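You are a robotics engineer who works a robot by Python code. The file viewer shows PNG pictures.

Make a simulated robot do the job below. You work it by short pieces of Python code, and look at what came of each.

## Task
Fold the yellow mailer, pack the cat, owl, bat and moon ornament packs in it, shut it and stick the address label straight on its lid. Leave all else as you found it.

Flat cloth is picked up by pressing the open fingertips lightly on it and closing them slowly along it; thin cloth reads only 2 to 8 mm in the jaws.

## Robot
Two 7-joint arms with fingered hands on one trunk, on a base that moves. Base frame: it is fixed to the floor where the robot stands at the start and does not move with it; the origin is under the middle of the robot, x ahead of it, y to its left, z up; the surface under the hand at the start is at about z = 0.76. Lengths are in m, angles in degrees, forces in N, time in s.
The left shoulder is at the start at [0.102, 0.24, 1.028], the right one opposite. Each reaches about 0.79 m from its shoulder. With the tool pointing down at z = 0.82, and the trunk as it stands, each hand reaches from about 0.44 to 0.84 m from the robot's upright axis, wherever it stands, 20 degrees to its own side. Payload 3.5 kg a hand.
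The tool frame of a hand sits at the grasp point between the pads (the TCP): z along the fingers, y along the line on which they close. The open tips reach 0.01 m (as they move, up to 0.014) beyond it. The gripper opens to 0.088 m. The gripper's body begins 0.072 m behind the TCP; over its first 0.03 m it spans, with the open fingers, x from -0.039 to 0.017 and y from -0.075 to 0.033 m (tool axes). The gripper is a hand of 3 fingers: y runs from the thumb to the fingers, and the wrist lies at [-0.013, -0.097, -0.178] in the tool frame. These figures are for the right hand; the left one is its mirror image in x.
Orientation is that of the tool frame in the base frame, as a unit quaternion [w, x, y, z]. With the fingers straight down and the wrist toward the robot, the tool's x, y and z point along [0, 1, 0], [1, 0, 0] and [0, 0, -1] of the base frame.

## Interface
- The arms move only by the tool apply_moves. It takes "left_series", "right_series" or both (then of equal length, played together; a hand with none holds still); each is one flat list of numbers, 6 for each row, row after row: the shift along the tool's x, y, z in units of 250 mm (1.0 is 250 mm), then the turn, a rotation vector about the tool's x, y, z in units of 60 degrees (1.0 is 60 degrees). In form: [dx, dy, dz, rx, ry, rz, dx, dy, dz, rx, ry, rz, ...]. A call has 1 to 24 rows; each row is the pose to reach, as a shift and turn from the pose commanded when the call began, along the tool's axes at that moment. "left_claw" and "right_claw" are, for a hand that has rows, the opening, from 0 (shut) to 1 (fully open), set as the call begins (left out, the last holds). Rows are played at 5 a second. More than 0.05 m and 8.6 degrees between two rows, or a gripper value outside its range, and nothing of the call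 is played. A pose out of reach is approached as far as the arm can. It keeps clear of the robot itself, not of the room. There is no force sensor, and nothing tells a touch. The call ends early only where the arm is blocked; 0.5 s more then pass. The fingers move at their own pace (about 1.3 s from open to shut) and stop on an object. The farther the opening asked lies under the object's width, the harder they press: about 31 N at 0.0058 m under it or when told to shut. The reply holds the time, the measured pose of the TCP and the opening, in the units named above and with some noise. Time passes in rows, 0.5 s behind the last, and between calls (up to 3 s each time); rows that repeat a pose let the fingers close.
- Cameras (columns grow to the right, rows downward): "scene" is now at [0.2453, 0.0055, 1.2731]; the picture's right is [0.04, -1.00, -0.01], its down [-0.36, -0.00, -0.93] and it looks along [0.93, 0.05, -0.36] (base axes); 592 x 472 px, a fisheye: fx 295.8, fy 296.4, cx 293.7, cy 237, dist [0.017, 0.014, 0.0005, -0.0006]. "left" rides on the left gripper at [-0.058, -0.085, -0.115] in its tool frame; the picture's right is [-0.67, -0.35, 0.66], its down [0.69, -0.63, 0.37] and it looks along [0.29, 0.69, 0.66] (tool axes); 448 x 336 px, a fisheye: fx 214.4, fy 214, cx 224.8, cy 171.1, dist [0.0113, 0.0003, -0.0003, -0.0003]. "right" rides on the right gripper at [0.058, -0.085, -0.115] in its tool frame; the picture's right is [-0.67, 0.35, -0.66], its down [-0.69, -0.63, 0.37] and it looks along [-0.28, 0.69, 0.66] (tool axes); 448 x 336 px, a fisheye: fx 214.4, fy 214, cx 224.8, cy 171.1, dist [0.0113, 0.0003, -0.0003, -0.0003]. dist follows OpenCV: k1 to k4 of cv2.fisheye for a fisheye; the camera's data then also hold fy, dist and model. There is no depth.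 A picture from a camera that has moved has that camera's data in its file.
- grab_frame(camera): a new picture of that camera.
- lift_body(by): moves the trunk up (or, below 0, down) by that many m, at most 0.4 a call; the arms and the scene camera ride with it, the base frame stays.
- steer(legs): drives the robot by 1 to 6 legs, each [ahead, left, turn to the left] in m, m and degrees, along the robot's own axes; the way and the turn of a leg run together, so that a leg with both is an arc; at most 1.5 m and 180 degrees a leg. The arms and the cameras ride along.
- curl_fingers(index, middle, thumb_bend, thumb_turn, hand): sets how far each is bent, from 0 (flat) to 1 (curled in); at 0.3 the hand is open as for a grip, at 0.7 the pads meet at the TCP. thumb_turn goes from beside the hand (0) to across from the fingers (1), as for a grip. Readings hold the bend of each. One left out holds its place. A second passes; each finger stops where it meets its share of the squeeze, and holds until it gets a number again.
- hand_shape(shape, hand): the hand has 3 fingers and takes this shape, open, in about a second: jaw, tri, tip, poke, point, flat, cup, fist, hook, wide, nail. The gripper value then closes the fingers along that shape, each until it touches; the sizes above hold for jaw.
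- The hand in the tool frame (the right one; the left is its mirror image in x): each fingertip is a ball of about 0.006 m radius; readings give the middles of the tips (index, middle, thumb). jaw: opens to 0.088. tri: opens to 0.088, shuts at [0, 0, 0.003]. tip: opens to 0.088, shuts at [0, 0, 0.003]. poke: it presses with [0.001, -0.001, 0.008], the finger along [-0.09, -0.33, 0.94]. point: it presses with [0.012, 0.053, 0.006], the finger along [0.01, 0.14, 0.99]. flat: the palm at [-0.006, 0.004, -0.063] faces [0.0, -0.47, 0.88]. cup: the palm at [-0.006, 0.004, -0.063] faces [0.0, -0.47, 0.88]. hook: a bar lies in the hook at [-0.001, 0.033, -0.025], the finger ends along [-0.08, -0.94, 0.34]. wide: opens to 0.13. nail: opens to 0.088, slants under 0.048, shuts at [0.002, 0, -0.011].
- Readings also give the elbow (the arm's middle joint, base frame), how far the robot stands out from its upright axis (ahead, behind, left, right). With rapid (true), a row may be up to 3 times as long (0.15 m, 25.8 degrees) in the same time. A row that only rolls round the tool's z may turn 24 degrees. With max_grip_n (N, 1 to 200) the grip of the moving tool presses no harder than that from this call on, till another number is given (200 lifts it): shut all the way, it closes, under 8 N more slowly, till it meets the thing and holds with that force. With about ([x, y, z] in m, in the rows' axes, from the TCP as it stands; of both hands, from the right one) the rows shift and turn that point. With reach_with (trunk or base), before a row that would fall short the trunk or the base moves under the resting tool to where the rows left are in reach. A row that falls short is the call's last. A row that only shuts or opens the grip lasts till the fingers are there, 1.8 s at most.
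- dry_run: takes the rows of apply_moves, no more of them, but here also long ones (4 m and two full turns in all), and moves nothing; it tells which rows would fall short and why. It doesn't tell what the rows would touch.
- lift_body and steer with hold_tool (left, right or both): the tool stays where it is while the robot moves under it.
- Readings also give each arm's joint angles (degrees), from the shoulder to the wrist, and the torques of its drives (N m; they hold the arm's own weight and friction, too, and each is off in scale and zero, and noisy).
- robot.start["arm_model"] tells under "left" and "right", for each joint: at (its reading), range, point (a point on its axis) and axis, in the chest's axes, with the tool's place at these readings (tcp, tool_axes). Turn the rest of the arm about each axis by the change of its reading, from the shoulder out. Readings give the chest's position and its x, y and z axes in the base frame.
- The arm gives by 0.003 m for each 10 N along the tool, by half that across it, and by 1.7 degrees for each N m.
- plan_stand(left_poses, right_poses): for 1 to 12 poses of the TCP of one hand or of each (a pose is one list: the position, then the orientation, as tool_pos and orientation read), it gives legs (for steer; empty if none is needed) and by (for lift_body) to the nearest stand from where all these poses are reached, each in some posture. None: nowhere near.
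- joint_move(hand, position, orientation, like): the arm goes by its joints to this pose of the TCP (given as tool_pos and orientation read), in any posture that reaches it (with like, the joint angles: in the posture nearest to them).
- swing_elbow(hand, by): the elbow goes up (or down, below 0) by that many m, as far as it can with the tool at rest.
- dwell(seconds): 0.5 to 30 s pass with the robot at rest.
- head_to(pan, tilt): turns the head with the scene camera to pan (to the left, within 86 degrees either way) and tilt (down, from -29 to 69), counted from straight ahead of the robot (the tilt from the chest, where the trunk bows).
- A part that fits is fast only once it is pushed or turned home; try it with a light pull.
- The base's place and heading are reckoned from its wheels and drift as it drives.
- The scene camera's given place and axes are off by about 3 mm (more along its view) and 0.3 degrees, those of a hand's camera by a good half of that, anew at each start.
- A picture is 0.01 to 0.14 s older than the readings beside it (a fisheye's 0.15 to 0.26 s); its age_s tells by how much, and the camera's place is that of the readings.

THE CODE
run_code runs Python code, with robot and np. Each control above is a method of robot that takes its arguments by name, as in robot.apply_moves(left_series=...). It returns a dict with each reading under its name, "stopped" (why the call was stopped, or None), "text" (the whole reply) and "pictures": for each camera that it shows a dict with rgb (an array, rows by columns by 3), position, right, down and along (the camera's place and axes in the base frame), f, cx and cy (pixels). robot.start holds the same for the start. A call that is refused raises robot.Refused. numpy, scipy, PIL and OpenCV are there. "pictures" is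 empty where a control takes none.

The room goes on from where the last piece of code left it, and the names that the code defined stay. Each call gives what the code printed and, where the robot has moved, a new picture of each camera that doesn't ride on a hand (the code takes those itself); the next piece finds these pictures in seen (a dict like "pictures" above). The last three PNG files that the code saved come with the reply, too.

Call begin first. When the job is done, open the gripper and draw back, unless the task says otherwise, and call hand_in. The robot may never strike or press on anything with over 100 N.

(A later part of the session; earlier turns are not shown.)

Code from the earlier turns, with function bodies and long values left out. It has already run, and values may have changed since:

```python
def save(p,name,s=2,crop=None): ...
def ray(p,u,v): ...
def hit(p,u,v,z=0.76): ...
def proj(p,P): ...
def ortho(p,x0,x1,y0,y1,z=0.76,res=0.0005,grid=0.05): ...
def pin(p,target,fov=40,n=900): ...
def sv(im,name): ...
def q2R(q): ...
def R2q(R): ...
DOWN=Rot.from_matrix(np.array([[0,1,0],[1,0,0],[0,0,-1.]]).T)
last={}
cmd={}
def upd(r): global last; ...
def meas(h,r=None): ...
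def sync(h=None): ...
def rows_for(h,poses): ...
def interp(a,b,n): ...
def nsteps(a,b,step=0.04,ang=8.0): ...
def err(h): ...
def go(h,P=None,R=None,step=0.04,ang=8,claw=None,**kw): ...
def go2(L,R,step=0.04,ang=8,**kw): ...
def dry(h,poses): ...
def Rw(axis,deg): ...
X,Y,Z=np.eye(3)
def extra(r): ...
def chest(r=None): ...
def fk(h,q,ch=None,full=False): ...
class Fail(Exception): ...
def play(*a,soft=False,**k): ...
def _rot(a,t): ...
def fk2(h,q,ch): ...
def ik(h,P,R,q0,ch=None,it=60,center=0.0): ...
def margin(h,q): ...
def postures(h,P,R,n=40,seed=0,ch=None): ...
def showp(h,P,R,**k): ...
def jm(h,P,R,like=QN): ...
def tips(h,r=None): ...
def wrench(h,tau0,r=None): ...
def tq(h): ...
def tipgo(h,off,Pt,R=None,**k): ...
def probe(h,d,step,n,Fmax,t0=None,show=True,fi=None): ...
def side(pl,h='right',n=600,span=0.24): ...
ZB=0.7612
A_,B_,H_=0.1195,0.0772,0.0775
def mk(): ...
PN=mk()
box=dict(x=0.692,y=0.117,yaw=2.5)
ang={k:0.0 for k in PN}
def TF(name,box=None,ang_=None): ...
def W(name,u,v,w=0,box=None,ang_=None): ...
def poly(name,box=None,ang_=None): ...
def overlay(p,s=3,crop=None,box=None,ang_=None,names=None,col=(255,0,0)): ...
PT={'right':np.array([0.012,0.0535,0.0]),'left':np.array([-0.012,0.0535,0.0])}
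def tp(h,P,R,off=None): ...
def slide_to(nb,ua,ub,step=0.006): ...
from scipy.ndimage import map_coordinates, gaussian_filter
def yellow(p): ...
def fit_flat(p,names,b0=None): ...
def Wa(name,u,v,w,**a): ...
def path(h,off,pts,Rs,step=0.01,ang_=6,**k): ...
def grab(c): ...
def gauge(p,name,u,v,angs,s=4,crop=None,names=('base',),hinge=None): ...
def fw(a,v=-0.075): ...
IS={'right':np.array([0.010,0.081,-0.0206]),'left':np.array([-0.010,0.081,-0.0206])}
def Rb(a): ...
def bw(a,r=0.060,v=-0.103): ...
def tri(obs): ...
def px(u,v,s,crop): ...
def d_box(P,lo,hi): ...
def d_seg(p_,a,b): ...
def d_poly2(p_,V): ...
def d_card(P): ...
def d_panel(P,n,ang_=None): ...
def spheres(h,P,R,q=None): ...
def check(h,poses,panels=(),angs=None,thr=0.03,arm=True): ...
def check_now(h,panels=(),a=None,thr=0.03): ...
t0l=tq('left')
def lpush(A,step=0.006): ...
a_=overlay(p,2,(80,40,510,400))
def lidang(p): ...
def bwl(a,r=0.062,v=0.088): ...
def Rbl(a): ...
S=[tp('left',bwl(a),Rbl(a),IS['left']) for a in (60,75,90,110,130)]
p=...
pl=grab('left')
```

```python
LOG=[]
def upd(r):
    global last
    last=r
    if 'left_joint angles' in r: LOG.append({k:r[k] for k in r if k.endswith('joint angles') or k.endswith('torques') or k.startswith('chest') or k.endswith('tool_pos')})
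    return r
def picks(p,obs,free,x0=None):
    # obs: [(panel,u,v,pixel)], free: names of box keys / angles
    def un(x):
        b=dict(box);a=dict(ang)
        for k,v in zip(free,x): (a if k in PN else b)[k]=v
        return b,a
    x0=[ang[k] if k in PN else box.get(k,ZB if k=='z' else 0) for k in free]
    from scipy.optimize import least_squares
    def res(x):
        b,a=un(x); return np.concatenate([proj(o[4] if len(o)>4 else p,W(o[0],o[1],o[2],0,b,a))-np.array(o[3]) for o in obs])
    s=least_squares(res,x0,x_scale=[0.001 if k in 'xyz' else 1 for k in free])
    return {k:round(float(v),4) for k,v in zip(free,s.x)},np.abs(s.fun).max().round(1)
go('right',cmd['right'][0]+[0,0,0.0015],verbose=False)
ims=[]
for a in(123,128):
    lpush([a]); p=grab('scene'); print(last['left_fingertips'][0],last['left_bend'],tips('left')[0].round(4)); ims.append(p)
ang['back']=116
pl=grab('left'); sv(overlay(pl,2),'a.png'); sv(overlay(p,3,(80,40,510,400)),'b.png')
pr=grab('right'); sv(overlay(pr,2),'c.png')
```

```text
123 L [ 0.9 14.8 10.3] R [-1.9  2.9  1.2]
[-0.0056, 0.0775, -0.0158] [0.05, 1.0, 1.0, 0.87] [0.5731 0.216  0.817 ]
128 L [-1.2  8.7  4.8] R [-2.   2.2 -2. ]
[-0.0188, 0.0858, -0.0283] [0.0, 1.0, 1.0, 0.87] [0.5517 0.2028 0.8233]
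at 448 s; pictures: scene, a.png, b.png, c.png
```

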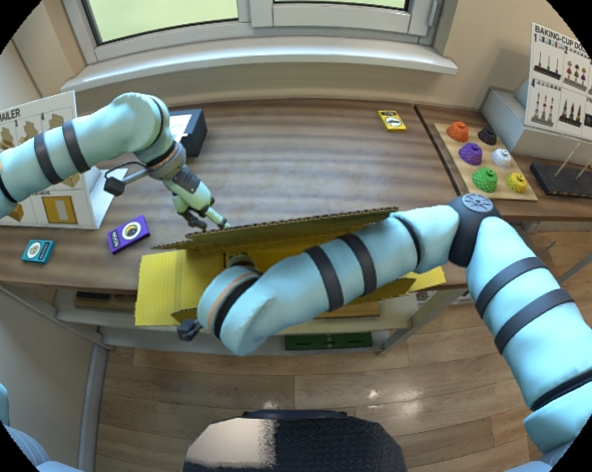

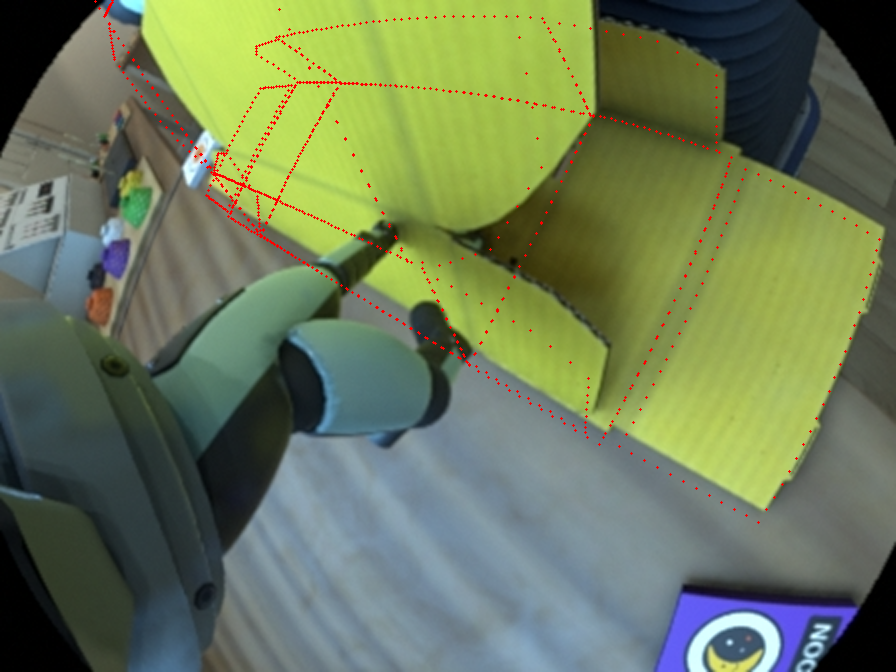

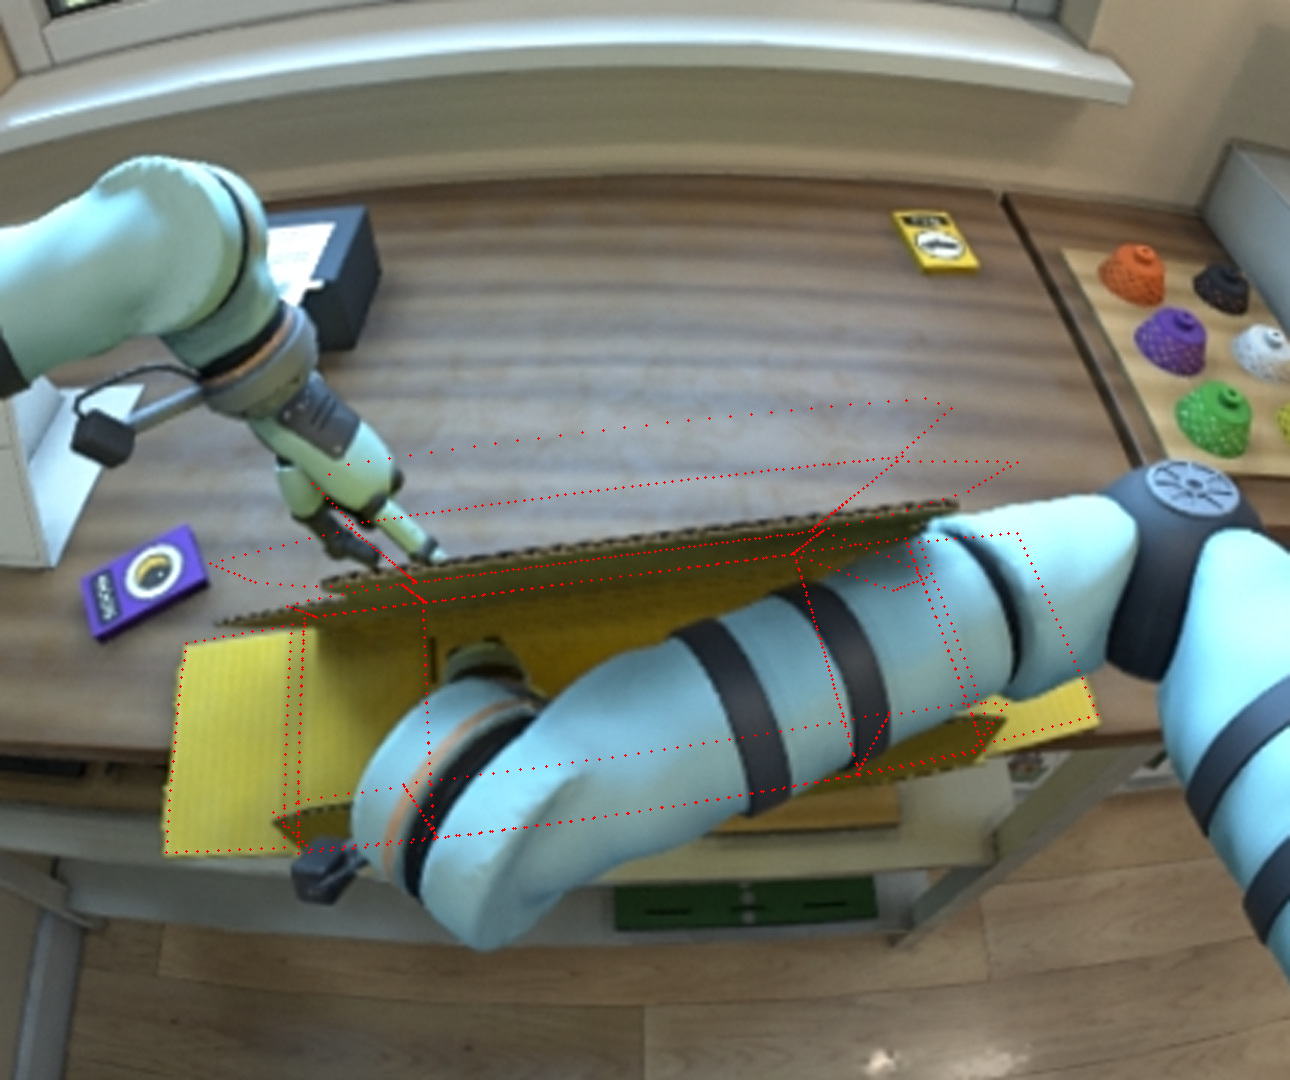

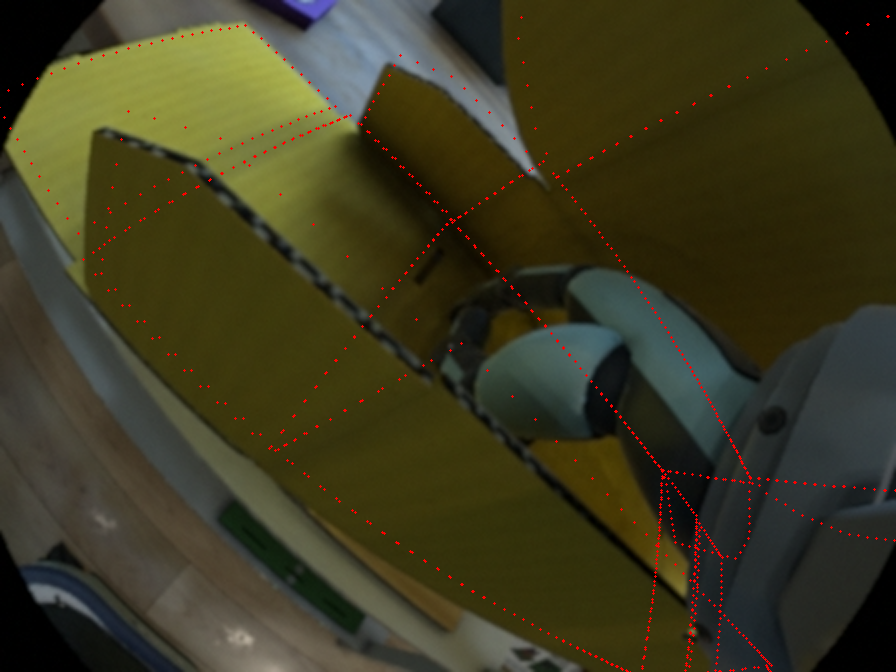

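```python
lpush([122,115,107,99,91,84,77,70],step=0.008)
p=grab('scene'); box.update(fit_flat(p,['outL','inL','inR','stL'])); print(box,lidang(p))
ang['back']=lidang(p)[1]
pl=grab('left'); sv(overlay(pl,2),'a.png'); sv(overlay(p,3,(80,40,510,400)),'b.png')
```

```text
70 L [-4.3  5.1  1.1] R [-2.2  4.2 -4.4]
{'x': np.float64(0.5211), 'y': np.float64(0.119), 'yaw': np.float64(8.1)} (np.float64(21.65225543106751), np.float64(84.0))
at 452 s; pictures: scene, a.png, b.png
```

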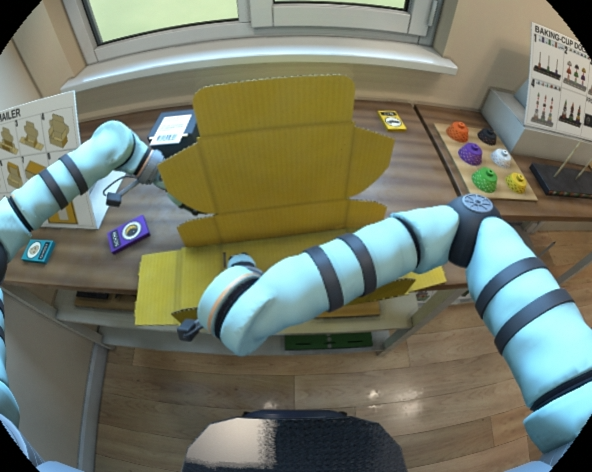

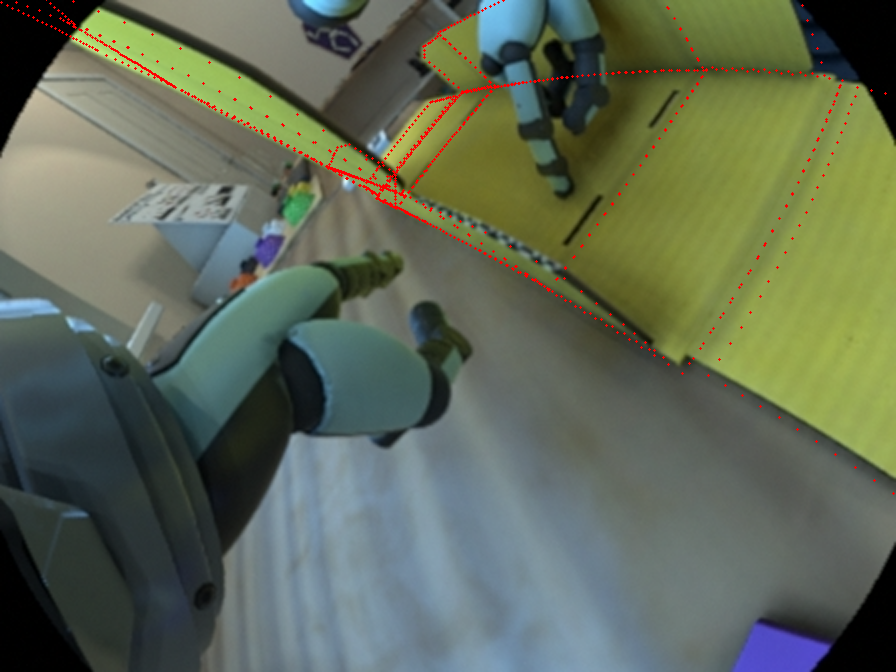

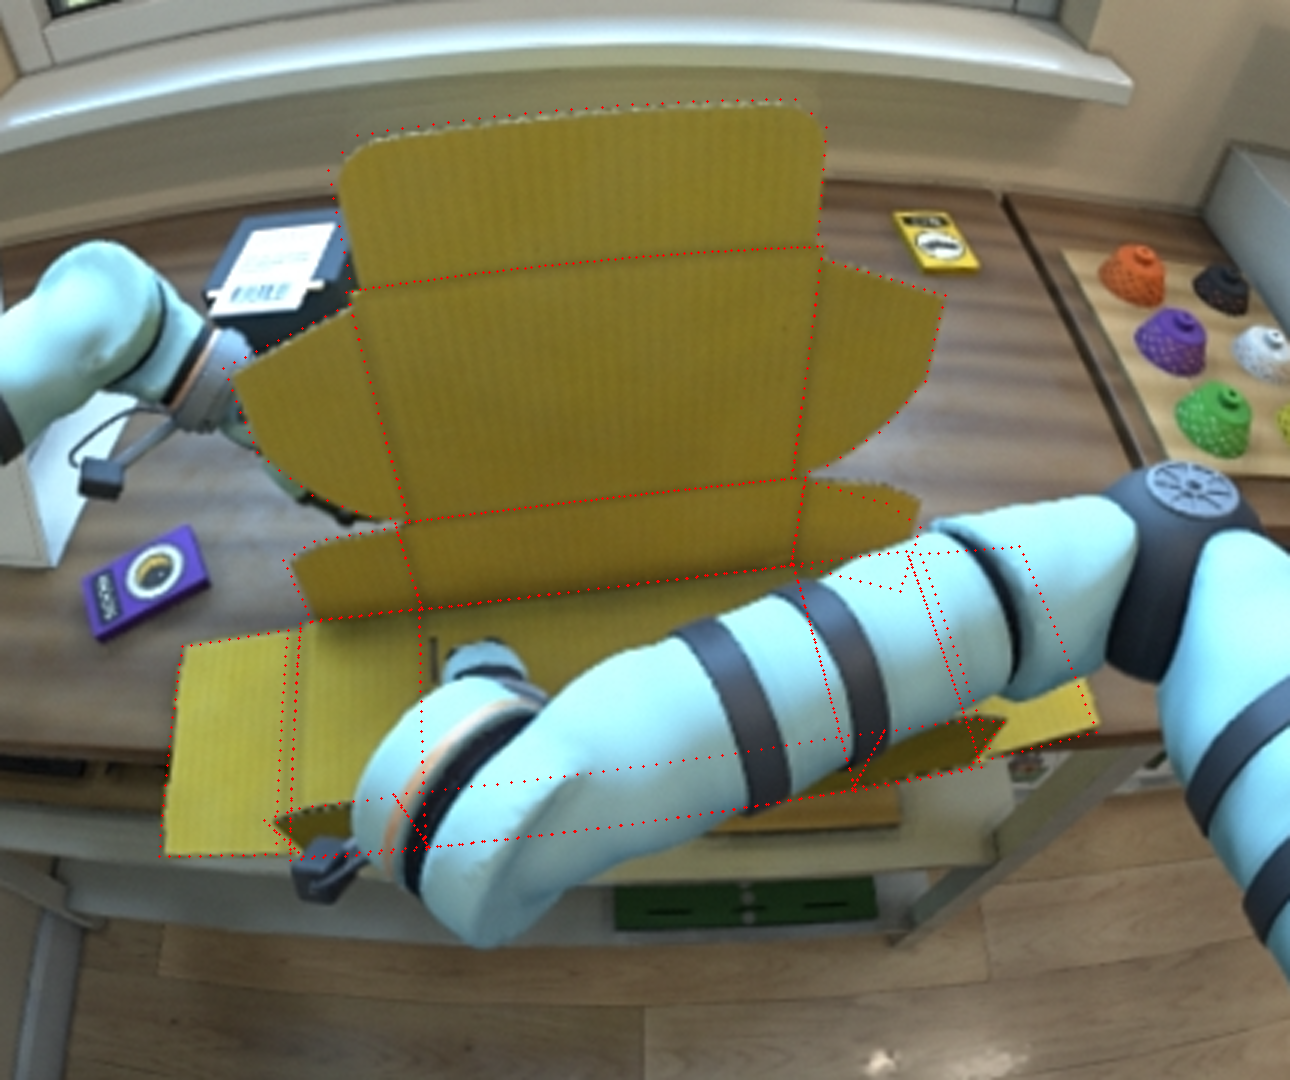

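```python
ang['back']=85; ang['beR']=15
go('right',cmd['right'][0]+[0,0,0.012],step=0.003)
go('right',cmd['right'][0]+[0,0,0.11],step=0.025)
Rh=Rw(Z,box['yaw']+75)*DOWN
c=W('base',0.008,-0.035)
S=[(np.array([0.47,0.10,0.90]),Rw(Z,45)*DOWN),(np.array([c[0],c[1],0.90]),Rh),(np.array([c[0],c[1],0.77]),Rh)]
check('right',S,list(PN)); print(dry('right',S)['text'])
```

```text
right at [0.4824 0.1889 0.7746] err mm [-1.1  3.3  1.7] ang [ 0.  -0.3 -0. ] gap 0.0805
right at [0.4828 0.1902 0.8832] err mm [-0.7  4.6  0.3] ang [ 0.  -0.2 -0. ] gap 0.0805
0 [  87.   47.  -52.  136.   94. -103.   89.]  []
1 [ 79.  47. -42. 112. 114. -90.  20.]  []
2 [ 63.  42. -46. 110.  97. -81.   8.]  []
every row is in reach
right fingertips at the last pose, as now bent (base frame): [[0.528, 0.141, 0.771], [0.54, 0.081, 0.819], [0.521, 0.116, 0.794]]
at 455 s; pictures: scene
```

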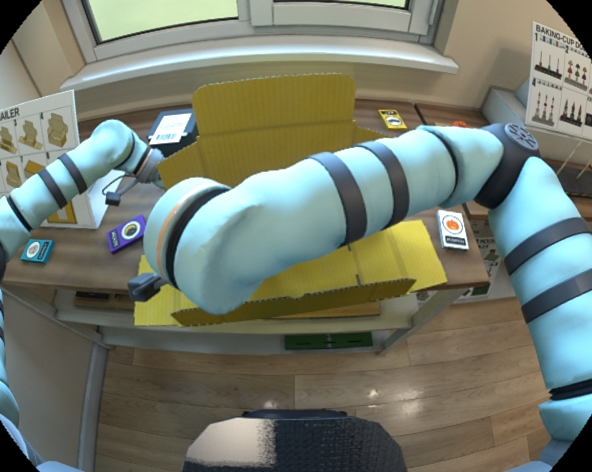

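```python
go('right',*S[0]); upd(robot.hand_shape(shape='jaw',hand='right')); go('right',*S[1],claw=1)
p=grab('scene'); box.update(fit_flat(p,['outL','inL','inR','stL','outR','stR'])); print(box)
def hold(h,c,R,F=13,z0=0.777):
    go(h,[c[0],c[1],z0],R,step=0.025,verbose=False); t=tq(h)
    probe(h,-Z,0.002,10,F,t,show=False); print('hold',wrench(h,t).round(1),cmd[h][0].round(4),tips(h).round(3).tolist()); return t
t0r=hold('right',W('base',0.008,-0.035),Rh); check_now('right',list(PN))
def earp(n,a,r=0.058,hh=0.042):
    s=1 if n[-1]=='L' else -1; f=1 if n[0]=='b' else -1
    return Wa(n,f*(B_+hh),s*(0.1178+r),-0.0078,**{n:a})
Re=Rw(Z,box['yaw']-90)*Rw(Y,-8)*DOWN
# left hand out from behind the wall
t=tips('left')[0]
path('left',IS['left'],[W('base',0.115,0.17,0.065)],[Rw(Z,-80)*Rw(Y,-8)*DOWN],step=0.015,ang_=5)
upd(robot.hand_shape(shape='point',hand='left')); print(last['left_fingertips'])
S=[tp('left',earp('beL',a),Re) for a in(-20,0,45,90,130)]
check('left',S,list(PN),[dict(beL=max(a,0)) for a in(-20,0,45,90,130)]); print(dry('left',S)['text'])
pr=grab('right'); sv(overlay(pr,2),'a.png')
```

```text
right at [0.469  0.1015 0.9011] err mm [-1.   1.5  1.1] ang [ 0.2 -0.4  0.2] gap 0.0805
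right at [0.5303 0.0867 0.9   ] err mm [-3.7  1.2  0. ] ang [ 0.2 -0.2  0. ] gap 0.0844
{'x': np.float64(0.5225), 'y': np.float64(0.1134), 'yaw': np.float64(8.36)}
hold [-1.9 -2.3 16. ] [0.5355 0.0799 0.763 ] [[0.535, 0.133, 0.769], [0.548, 0.132, 0.769], [0.527, 0.032, 0.768]]
right [54.0, 32.8, -33.2, 110.5, 95.1, -95.7, 8.4] []
left at [0.6071 0.374  0.795 ] err mm [-0.9 -2.2  0.5] ang [-0.  -0.1 -0.3] gap 0.0383
[[-0.011, 0.0472, 0.0031], [0.0082, -0.0054, -0.0486], [-0.0151, 0.0259, -0.0224]]
0 [ 60.  71. -45.  90. 139. -73. -43.]  []
1 [ 52.  70. -35.  95. 135. -76. -38.]  []
2 [ 44.  72. -28. 106. 130. -74. -32.]  []
3 [ 45.  69. -29. 113. 122. -72. -23.]  []
4 [ 50.  62. -32. 111. 117. -73. -17.]  [(12, 'flange', 'dfL'), (17, 'link7', 'dfL'), (23, 'palm2', 'dfL'), (23, 'palm3', 'dfL')]
every row is in reach
left fingertips at the last pose, as now bent (base frame): [[0.541, 0.207, 0.803], [0.551, 0.271, 0.846], [0.533, 0.233, 0.825]]
at 469 s; pictures: scene, a.png
```

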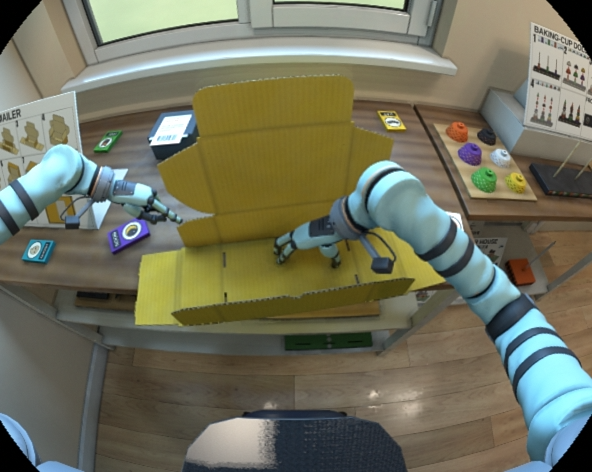

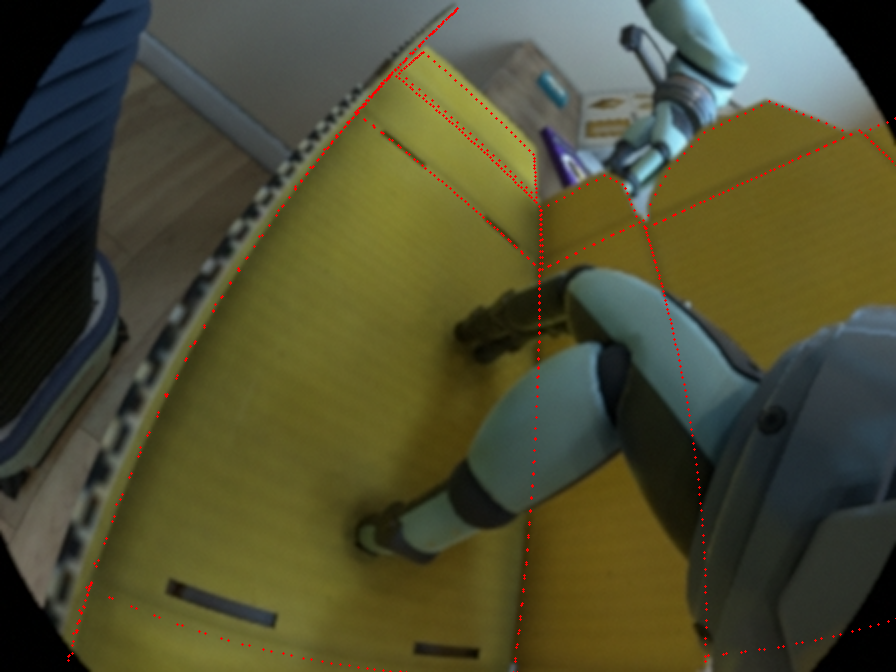

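```python
def ear_fold(h,n,R,amax,a0=-20,hh=0.042):
    path(h,PT[h],[earp(n,a0,hh=hh)],R,step=0.02,verbose=False); t=tq(h)
    for A in (np.arange(a0+10,46,10),np.arange(55,96,10),np.linspace(100,amax,5)):
        path(h,PT[h],[earp(n,a,hh=hh) for a in A],R,step=0.011,verbose=False); print(round(A[-1]),wrench(h,t).round(1))
    return t
ear_fold('left','beL',Re,132)
ang['beL']=130
pr=grab('right'); sv(overlay(pr,2),'a.png')
path('left',PT['left'],[earp('beL',a) for a in(120,105,90,75,60)],Re,step=0.016)
ang['beL']=93
pr=grab('right'); sv(overlay(pr,2),'b.png')
p=grab('scene'); sv(overlay(p,4,(120,130,460,350)),'c.png')
```

```text
40 [-1.   2.4  3.3]
95 [-0.5  3.   3.9]
132 [-2.4  5.3  4. ]
left at [0.5373 0.3224 0.8003] err mm [-1.4 -2.1  0.7] ang [-0.  -0.2 -0.1] gap 0.0806
at 480 s; pictures: scene, a.png, b.png, c.png
```

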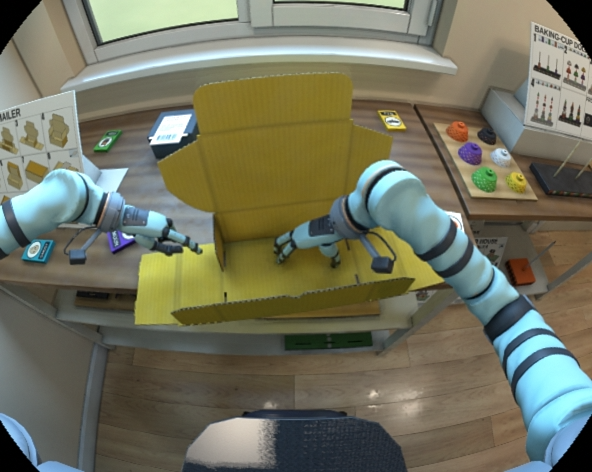

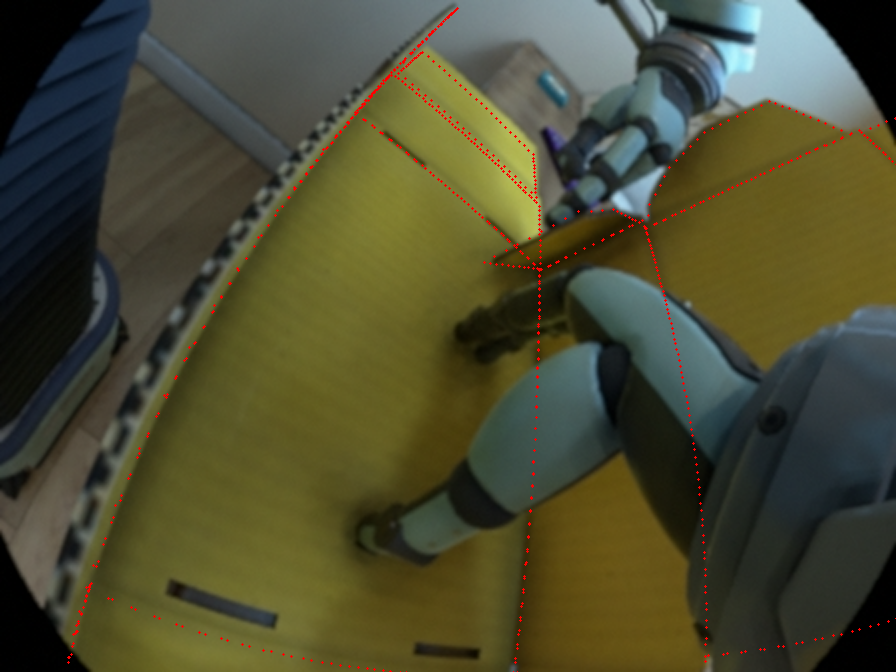

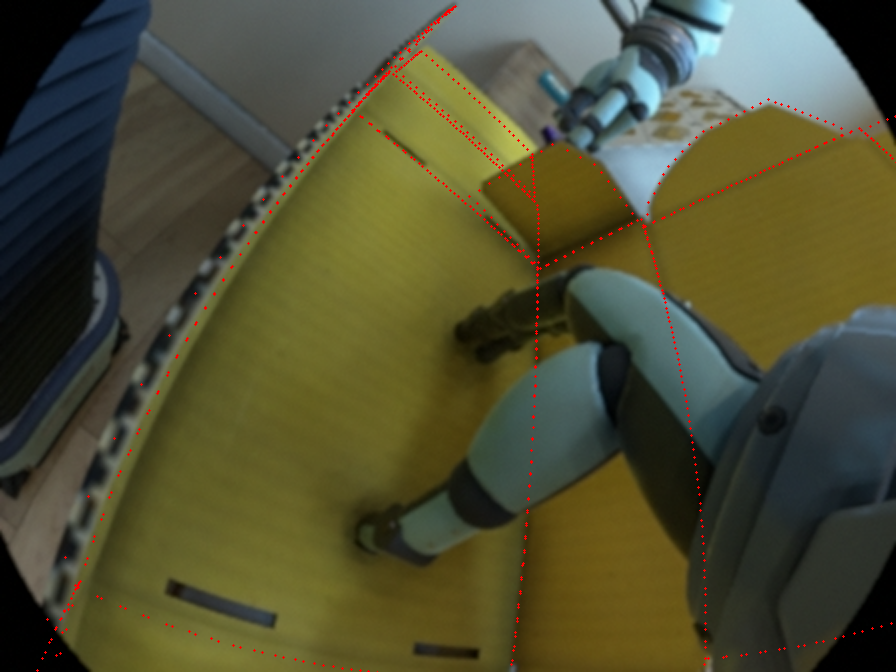

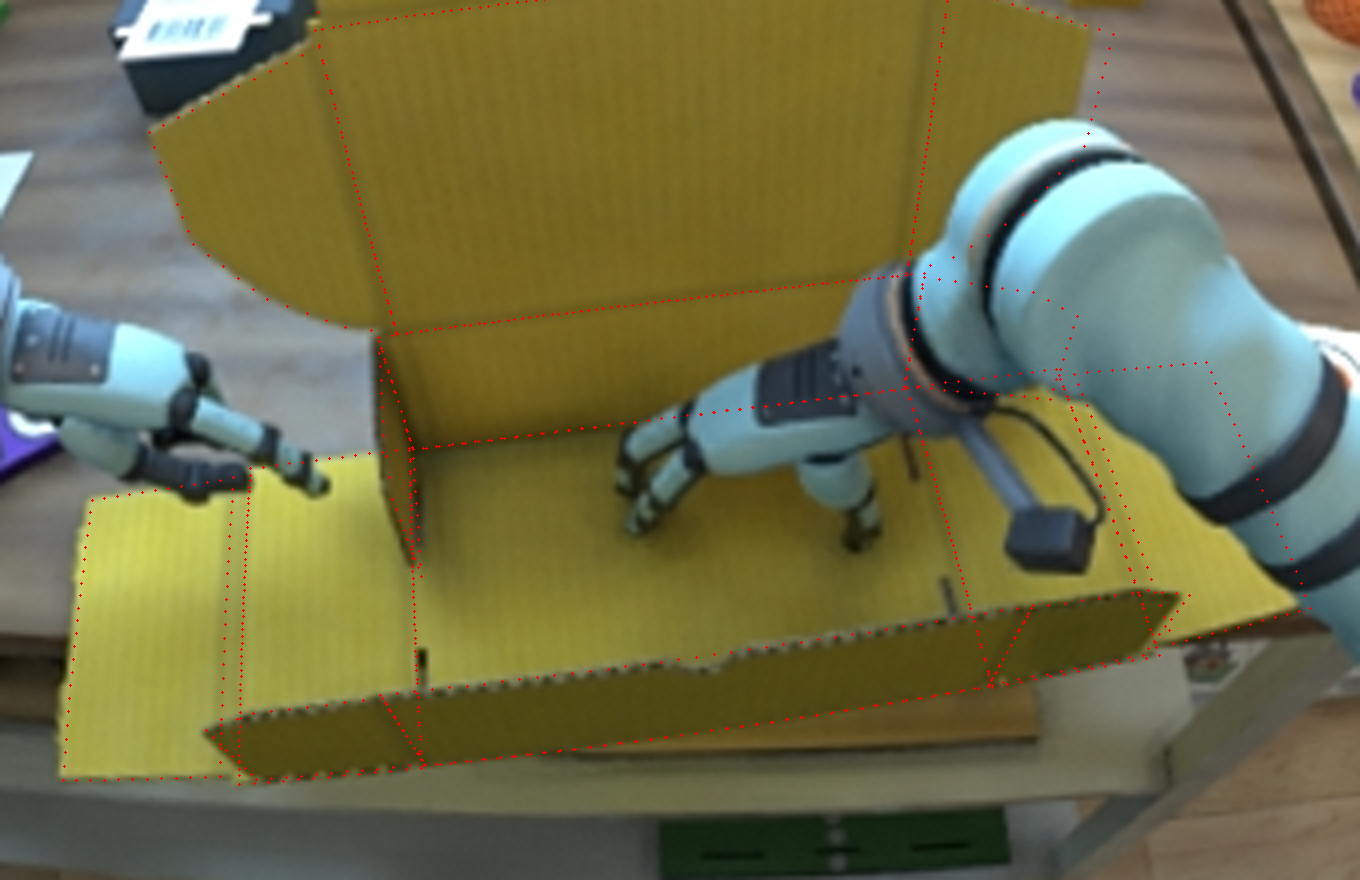

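```python
path('left',PT['left'],[earp('beL',a) for a in(75,90,105,118,128,134,139,139,125,105,85,65)],Re,step=0.016)
Rf=Rw(Z,box['yaw']-78)*Rw(Y,-8)*DOWN
S=[tp('left',earp('feL',-20)+[0,0,0.08],Rf)]+[tp('left',earp('feL',a),Rf) for a in(-20,0,45,90,138)]
print(dry('left',S)['text'])
check('left',S,list(PN),[dict(feL=max(a,0)) for a in(-20,-20,0,45,90,135)])
go('left',cmd['left'][0]+[-0.01,0.01,0.08],step=0.03)
go('left',*S[0])
ear_fold('left','feL',Rf,138)
ang['feL']=130
pr=grab('right'); sv(overlay(pr,2),'a.png')
path('left',PT['left'],[earp('feL',a) for a in(120,105,90,75,60)],Rf,step=0.016)
ang['feL']=93
pl=grab('left'); sv(overlay(pl,2),'b.png')
p=grab('scene'); sv(overlay(p,4,(120,130,460,350)),'c.png')
```

```text
left at [0.5369 0.3198 0.8011] err mm [ 0.5 -0.2  1.2] ang [-0.  -0.1 -0.1] gap 0.0001
left hand would fall short: row 1 (row 1: joint 4 at its end (1 is at the shoulder); short by 0.008 m and 1.0 degrees; another posture of the arm reaches the last pose; with reach_with the robot looks for a place from which the rows are in reach)
left fingertips at the last pose, as now bent (base frame): [[0.479, 0.188, 0.802], [0.475, 0.256, 0.841], [0.465, 0.215, 0.82]]
0 [ 67. 122. -62. 144. 138. -29. -38.] UNREACH 0.062 []
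1 [ 47. 109. -60. 144. 104. -18. -25.] UNREACH 0.032 []
2 [ 46. 108. -56. 143. 114. -21. -33.]  []
3 [ 47.  99. -51. 135. 114. -30. -26.]  []
4 [ 53.  88. -51. 132. 103. -38. -10.]  []
5 [ 57.  80. -54. 135.  89. -44.  10.]  []
left at [0.5235 0.3307 0.8788] err mm [-2.9  0.7 -1.1] ang [ 0.1 -0.2 -0.1] gap 0.0001
EXTRA {'left hand out of reach, approached as far as the arm can': 'row 4 (row 4: joint 4 at its end (1 is at the shoulder); short by 0.009 m and 1.0 degrees)'}
STOPPED None
left at [0.3951 0.3226 0.8729] err mm [ 7.   2.6 -3.3] ang [ 0.2 -0.5 -0.9] gap 0.0001
Traceback (most recent call last):
  File "code72", line 7, in <module>
    go('left',*S[0])
    ~~^^^^^^^^^^^^^^
  File "code3", line 58, in go
    return play(L=S,lc=claw,**kw) if h=='left' else play(R=S,rc=claw,**kw)
           ~~~~^^^^^^^^^^^^^^^^^^
  File "code17", line 5, in play
    if not ok and not soft: raise Fail('move failed')
                            ^^^^^^^^^^^^^^^^^^^^^^^^^
Fail: move failed
at 490 s; pictures: scene
```

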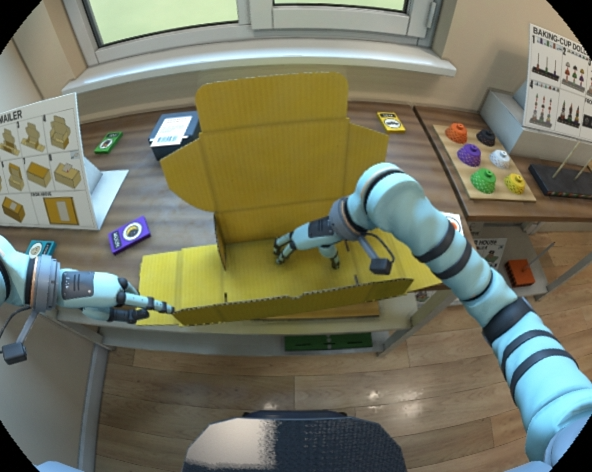

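```python
def need(h,S):
    t=dry(h,S)['text']
    if not t.startswith('every row'): print(t); raise Fail('dry')
def steer_hold(leg,which='both'):
    r=upd(robot.steer(legs=[leg],hold_tool=which)); print(extra(r),r['robot x, y, heading'],r['stopped'])
    for h in('left','right'):
        if which in('both',h): err(h)
        else: sync(h)
steer_hold([-0.10,0,0])
print(wrench('right',t0r).round(1),last['right_joint angles'],last['left_joint angles'])
p=grab('scene'); b0=dict(box); box.update(fit_flat(p,['outL','inL','inR','stL','stR'])); print(b0,box,lidang(p))
sv(overlay(p,4,(120,90,460,330)),'c.png')
pr=grab('right'); sv(overlay(pr,2),'a.png')
```

```text
{} [-0.0405, 0.1079, 0.0] None
left at [0.3922 0.3235 0.8738] err mm [-2.9  0.9  0.9] ang [-0.2  0.2  0.1] gap 0.0001
right at [0.5326 0.0836 0.7717] err mm [-2.9  3.7  8.7] ang [ 1.2 -0.8 -0.3] gap 0.0765
[ 3.5  1.1 12.8] [64.7, 27.0, -30.0, 84.1, 98.6, -95.0, -7.6] [-34.9, 121.5, 41.8, 123.4, 152.5, -33.3, -46.9]
{'x': np.float64(0.5225), 'y': np.float64(0.1134), 'yaw': np.float64(8.36)} {'x': np.float64(0.5175), 'y': np.float64(0.1219), 'yaw': np.float64(8.35)} (np.float64(18.09512328408411), np.float64(81.5))
at 497 s; pictures: scene, c.png, a.png
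```

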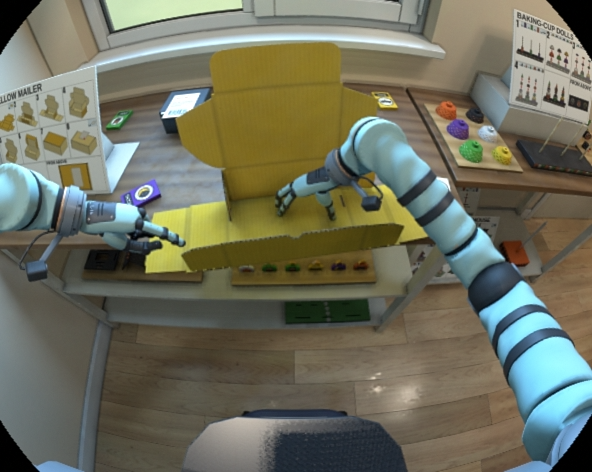

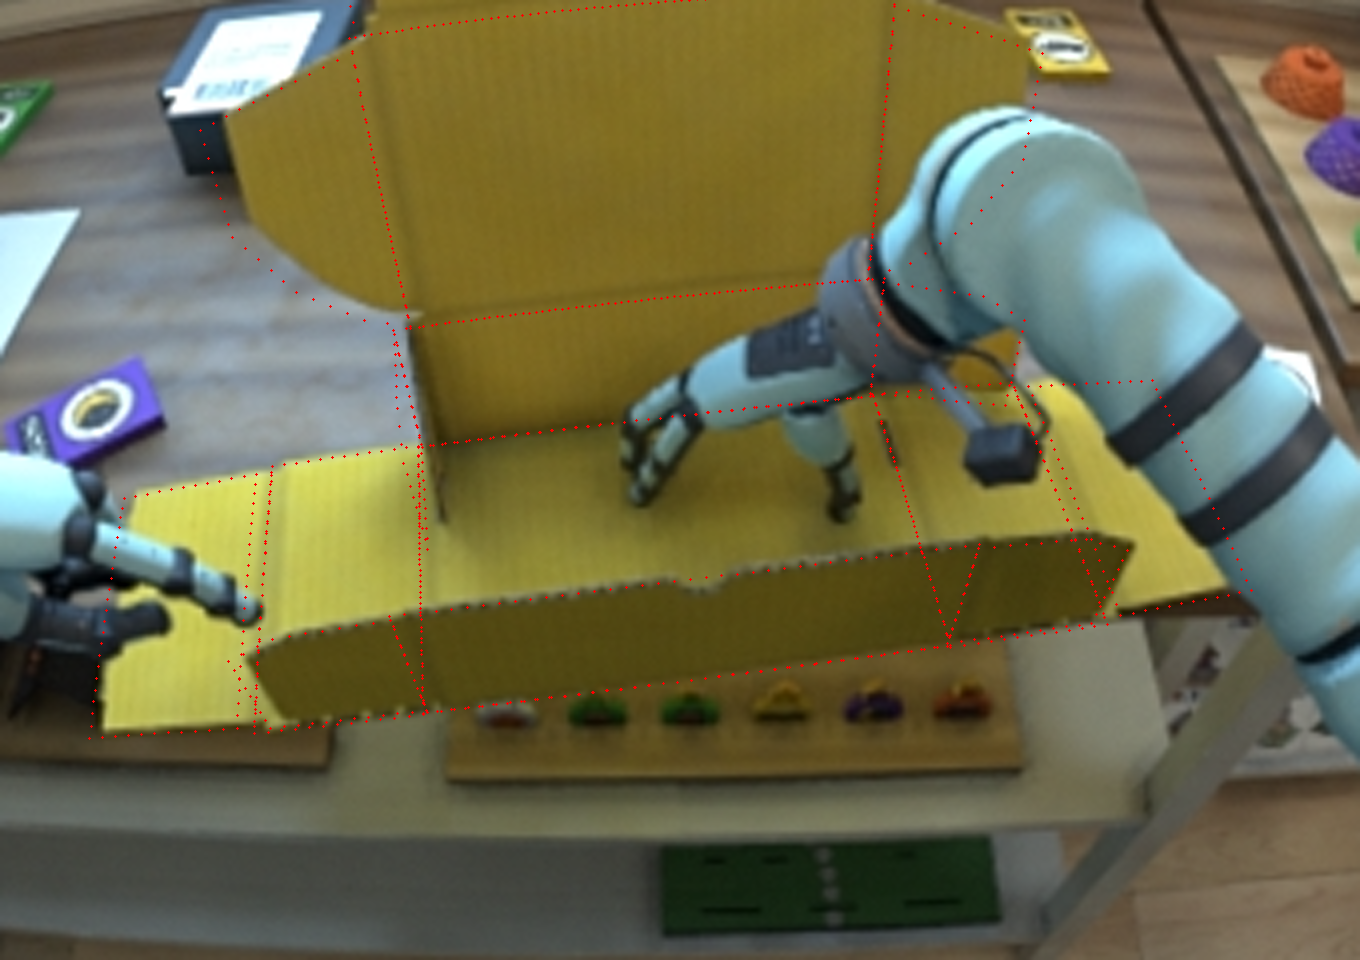

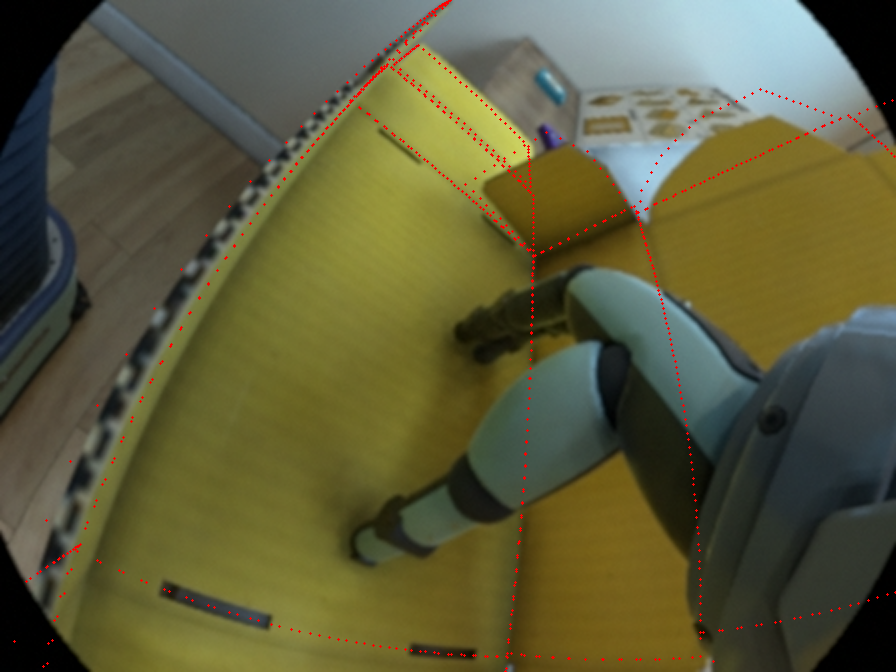

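```python
def P2(u,v,s=2,c=(0,0)): return px(u,v,s,c)
o=[('base',-0.0565,-0.115,P2(163,587)),('base',-0.025,-0.115,P2(270,623)),('base',0.025,-0.115,P2(410,648)),('base',0.0565,-0.115,P2(476,654)),('base',-0.0565,0.115,P2(381,128)),('base',-0.025,0.115,P2(421,164))]
f,e=picks(pr,o,['x','y','yaw']); print(f,e)
box.update(x=0.5205,y=0.1155,yaw=8.3); ang['back']=81
S=[tp('left',earp('feL',-20)+[0,0,0.08],Rf)]+[tp('left',earp('feL',a),Rf) for a in(-20,0,45,90,138)]
need('left',S)
go('left',*S[0])
ear_fold('left','feL',Rf,138)
ang['feL']=130
pr=grab('right'); sv(overlay(pr,2),'a.png')
path('left',PT['left'],[earp('feL',a) for a in(120,105,90,75,60)],Rf,step=0.016)
ang['feL']=93
pl=grab('left'); sv(overlay(pl,2),'b.png')
p=grab('scene'); sv(overlay(p,4,(120,90,460,330)),'c.png')
```

```text
{'x': 0.5209, 'y': 0.1184, 'yaw': 8.4254} 1.6
left at [0.383  0.3221 0.8769] err mm [-3.3 -0.1  0.7] ang [0.1 0.4 0.1] gap 0.0001
40 [ 0.8 -3.5 -5.7]
95 [ 1.6 -5.  -8.4]
138 [ 0.7 -4.3 -8.4]
left at [0.4576 0.3168 0.7952] err mm [-3.7 -0.1  0.3] ang [0.2 0.4 0.2] gap 0.0805
at 509 s; pictures: scene, a.png, b.png, c.png
```

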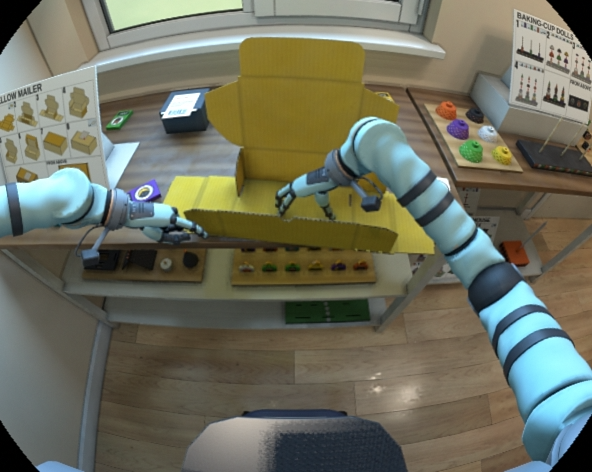

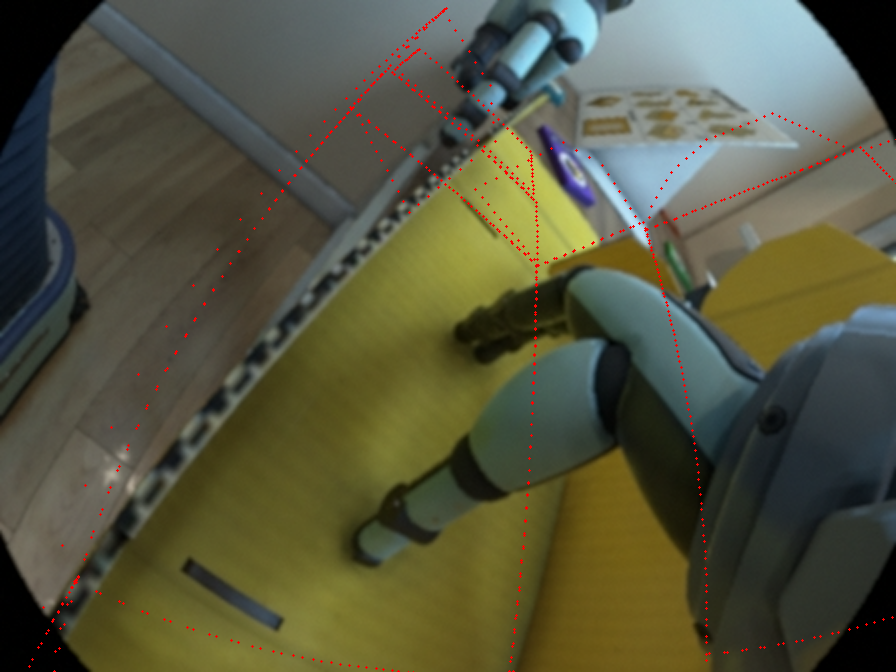

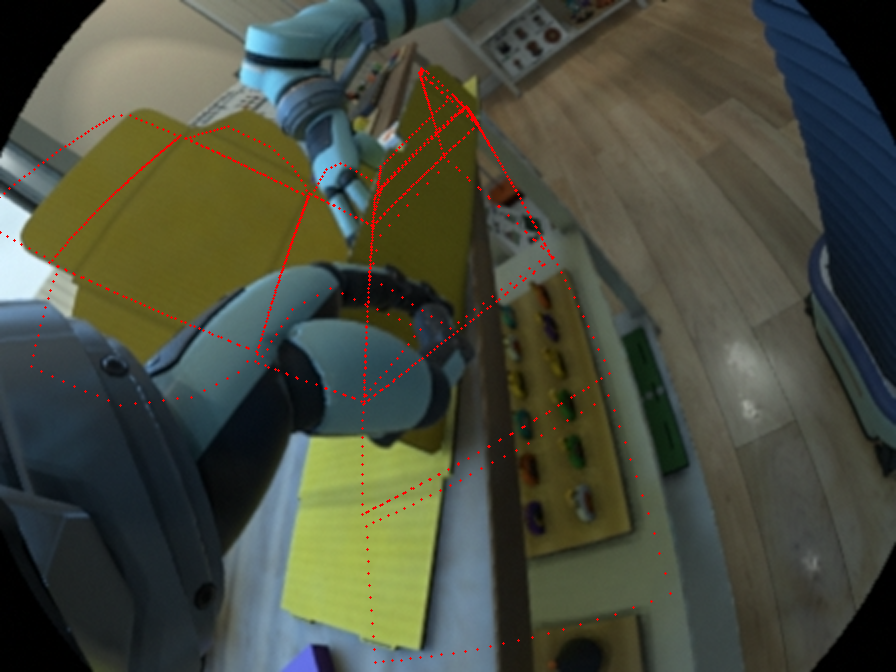

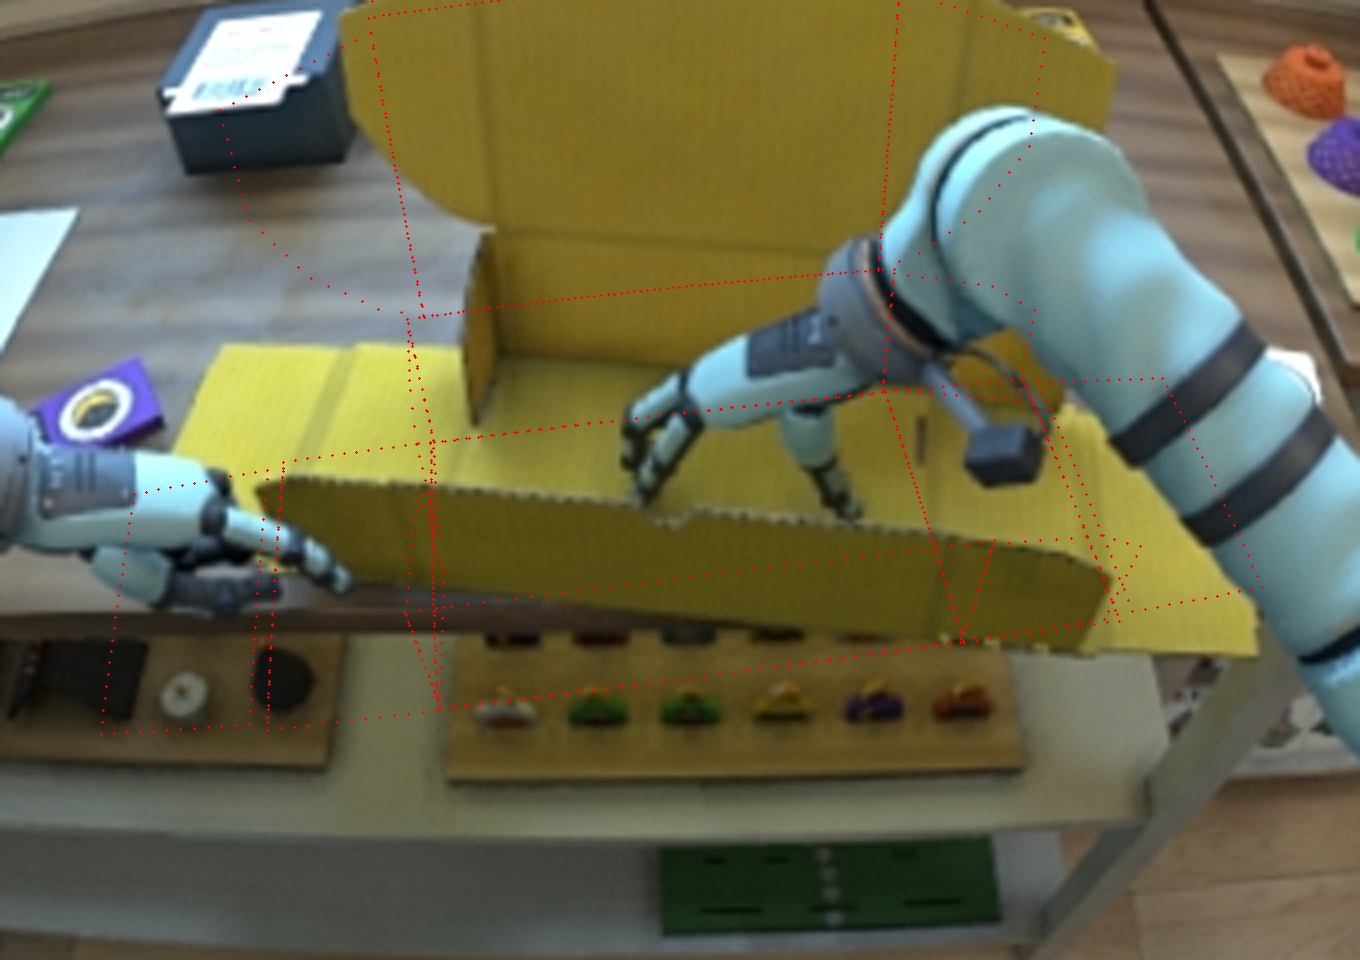

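```python
ang['feL']=0
def wrench6(h,tau0,r=None):
    r=r or last
    p_,R_,pts,axs=fk2(h,r[h+'_joint angles'],chest(r))
    J=np.hstack([np.cross(axs,p_-pts),axs]); dt=np.array(r[h+'_joint torques'])-tau0
    w=np.array([1,1,1,1.5,4,4,4.])
    x=-np.linalg.lstsq(J*w[:,None],dt*w,rcond=None)[0]
    return x[:3].round(1),x[3:].round(2)
tc=tq('right')
go('right',cmd['right'][0]+[0,0,0.014],step=0.003); print('hold was',[-x for x in wrench6('right',tc)])
go('left',cmd['left'][0]+[-0.02,0.0,0.12],step=0.03)
go('right',cmd['right'][0]+[-0.01,0,0.12],step=0.03)
go2(([0.42,0.33,0.96],Rw(Z,-60)*DOWN),([0.43,-0.13,0.96],Rw(Z,60)*DOWN))
p=grab('scene'); box.update(x=0.548,y=0.108,yaw=-8); box.update(fit_flat(p,['outL','inL','inR','stL','stR','outR'])); print(box,lidang(p))
ang['back']=lidang(p)[1]
sv(overlay(p,3,(100,30,500,330)),'c.png')
```

```text
right at [0.5335 0.0838 0.7839] err mm [-2.   3.9  6.9] ang [ 1.2 -0.8 -0.3] gap 0.0845
hold was [array([ 1.9, -0.9,  2.3]), array([0.09, 0.4 , 0.26])]
left at [0.4382 0.3171 0.9142] err mm [-3.1  0.2 -0.7] ang [0.2 0.4 0.2] gap 0.0805
right at [0.5221 0.0817 0.9061] err mm [-3.4  1.8  9.1] ang [ 1.1 -0.8 -0.3] gap 0.0845
left at [0.4164 0.3284 0.9601] err mm [-3.6 -1.6  0.1] ang [-0.1  0.2  0. ] gap 0.0805
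right at [ 0.4232 -0.1315  0.9626] err mm [-6.8 -1.5  2.6] ang [ 1.1 -0.9 -0.3] gap 0.0845
{'x': np.float64(0.5531), 'y': np.float64(0.1092), 'yaw': np.float64(-6.85)} (np.float64(19.340948361140995), np.float64(83.0))
at 516 s; pictures: scene, c.png
```

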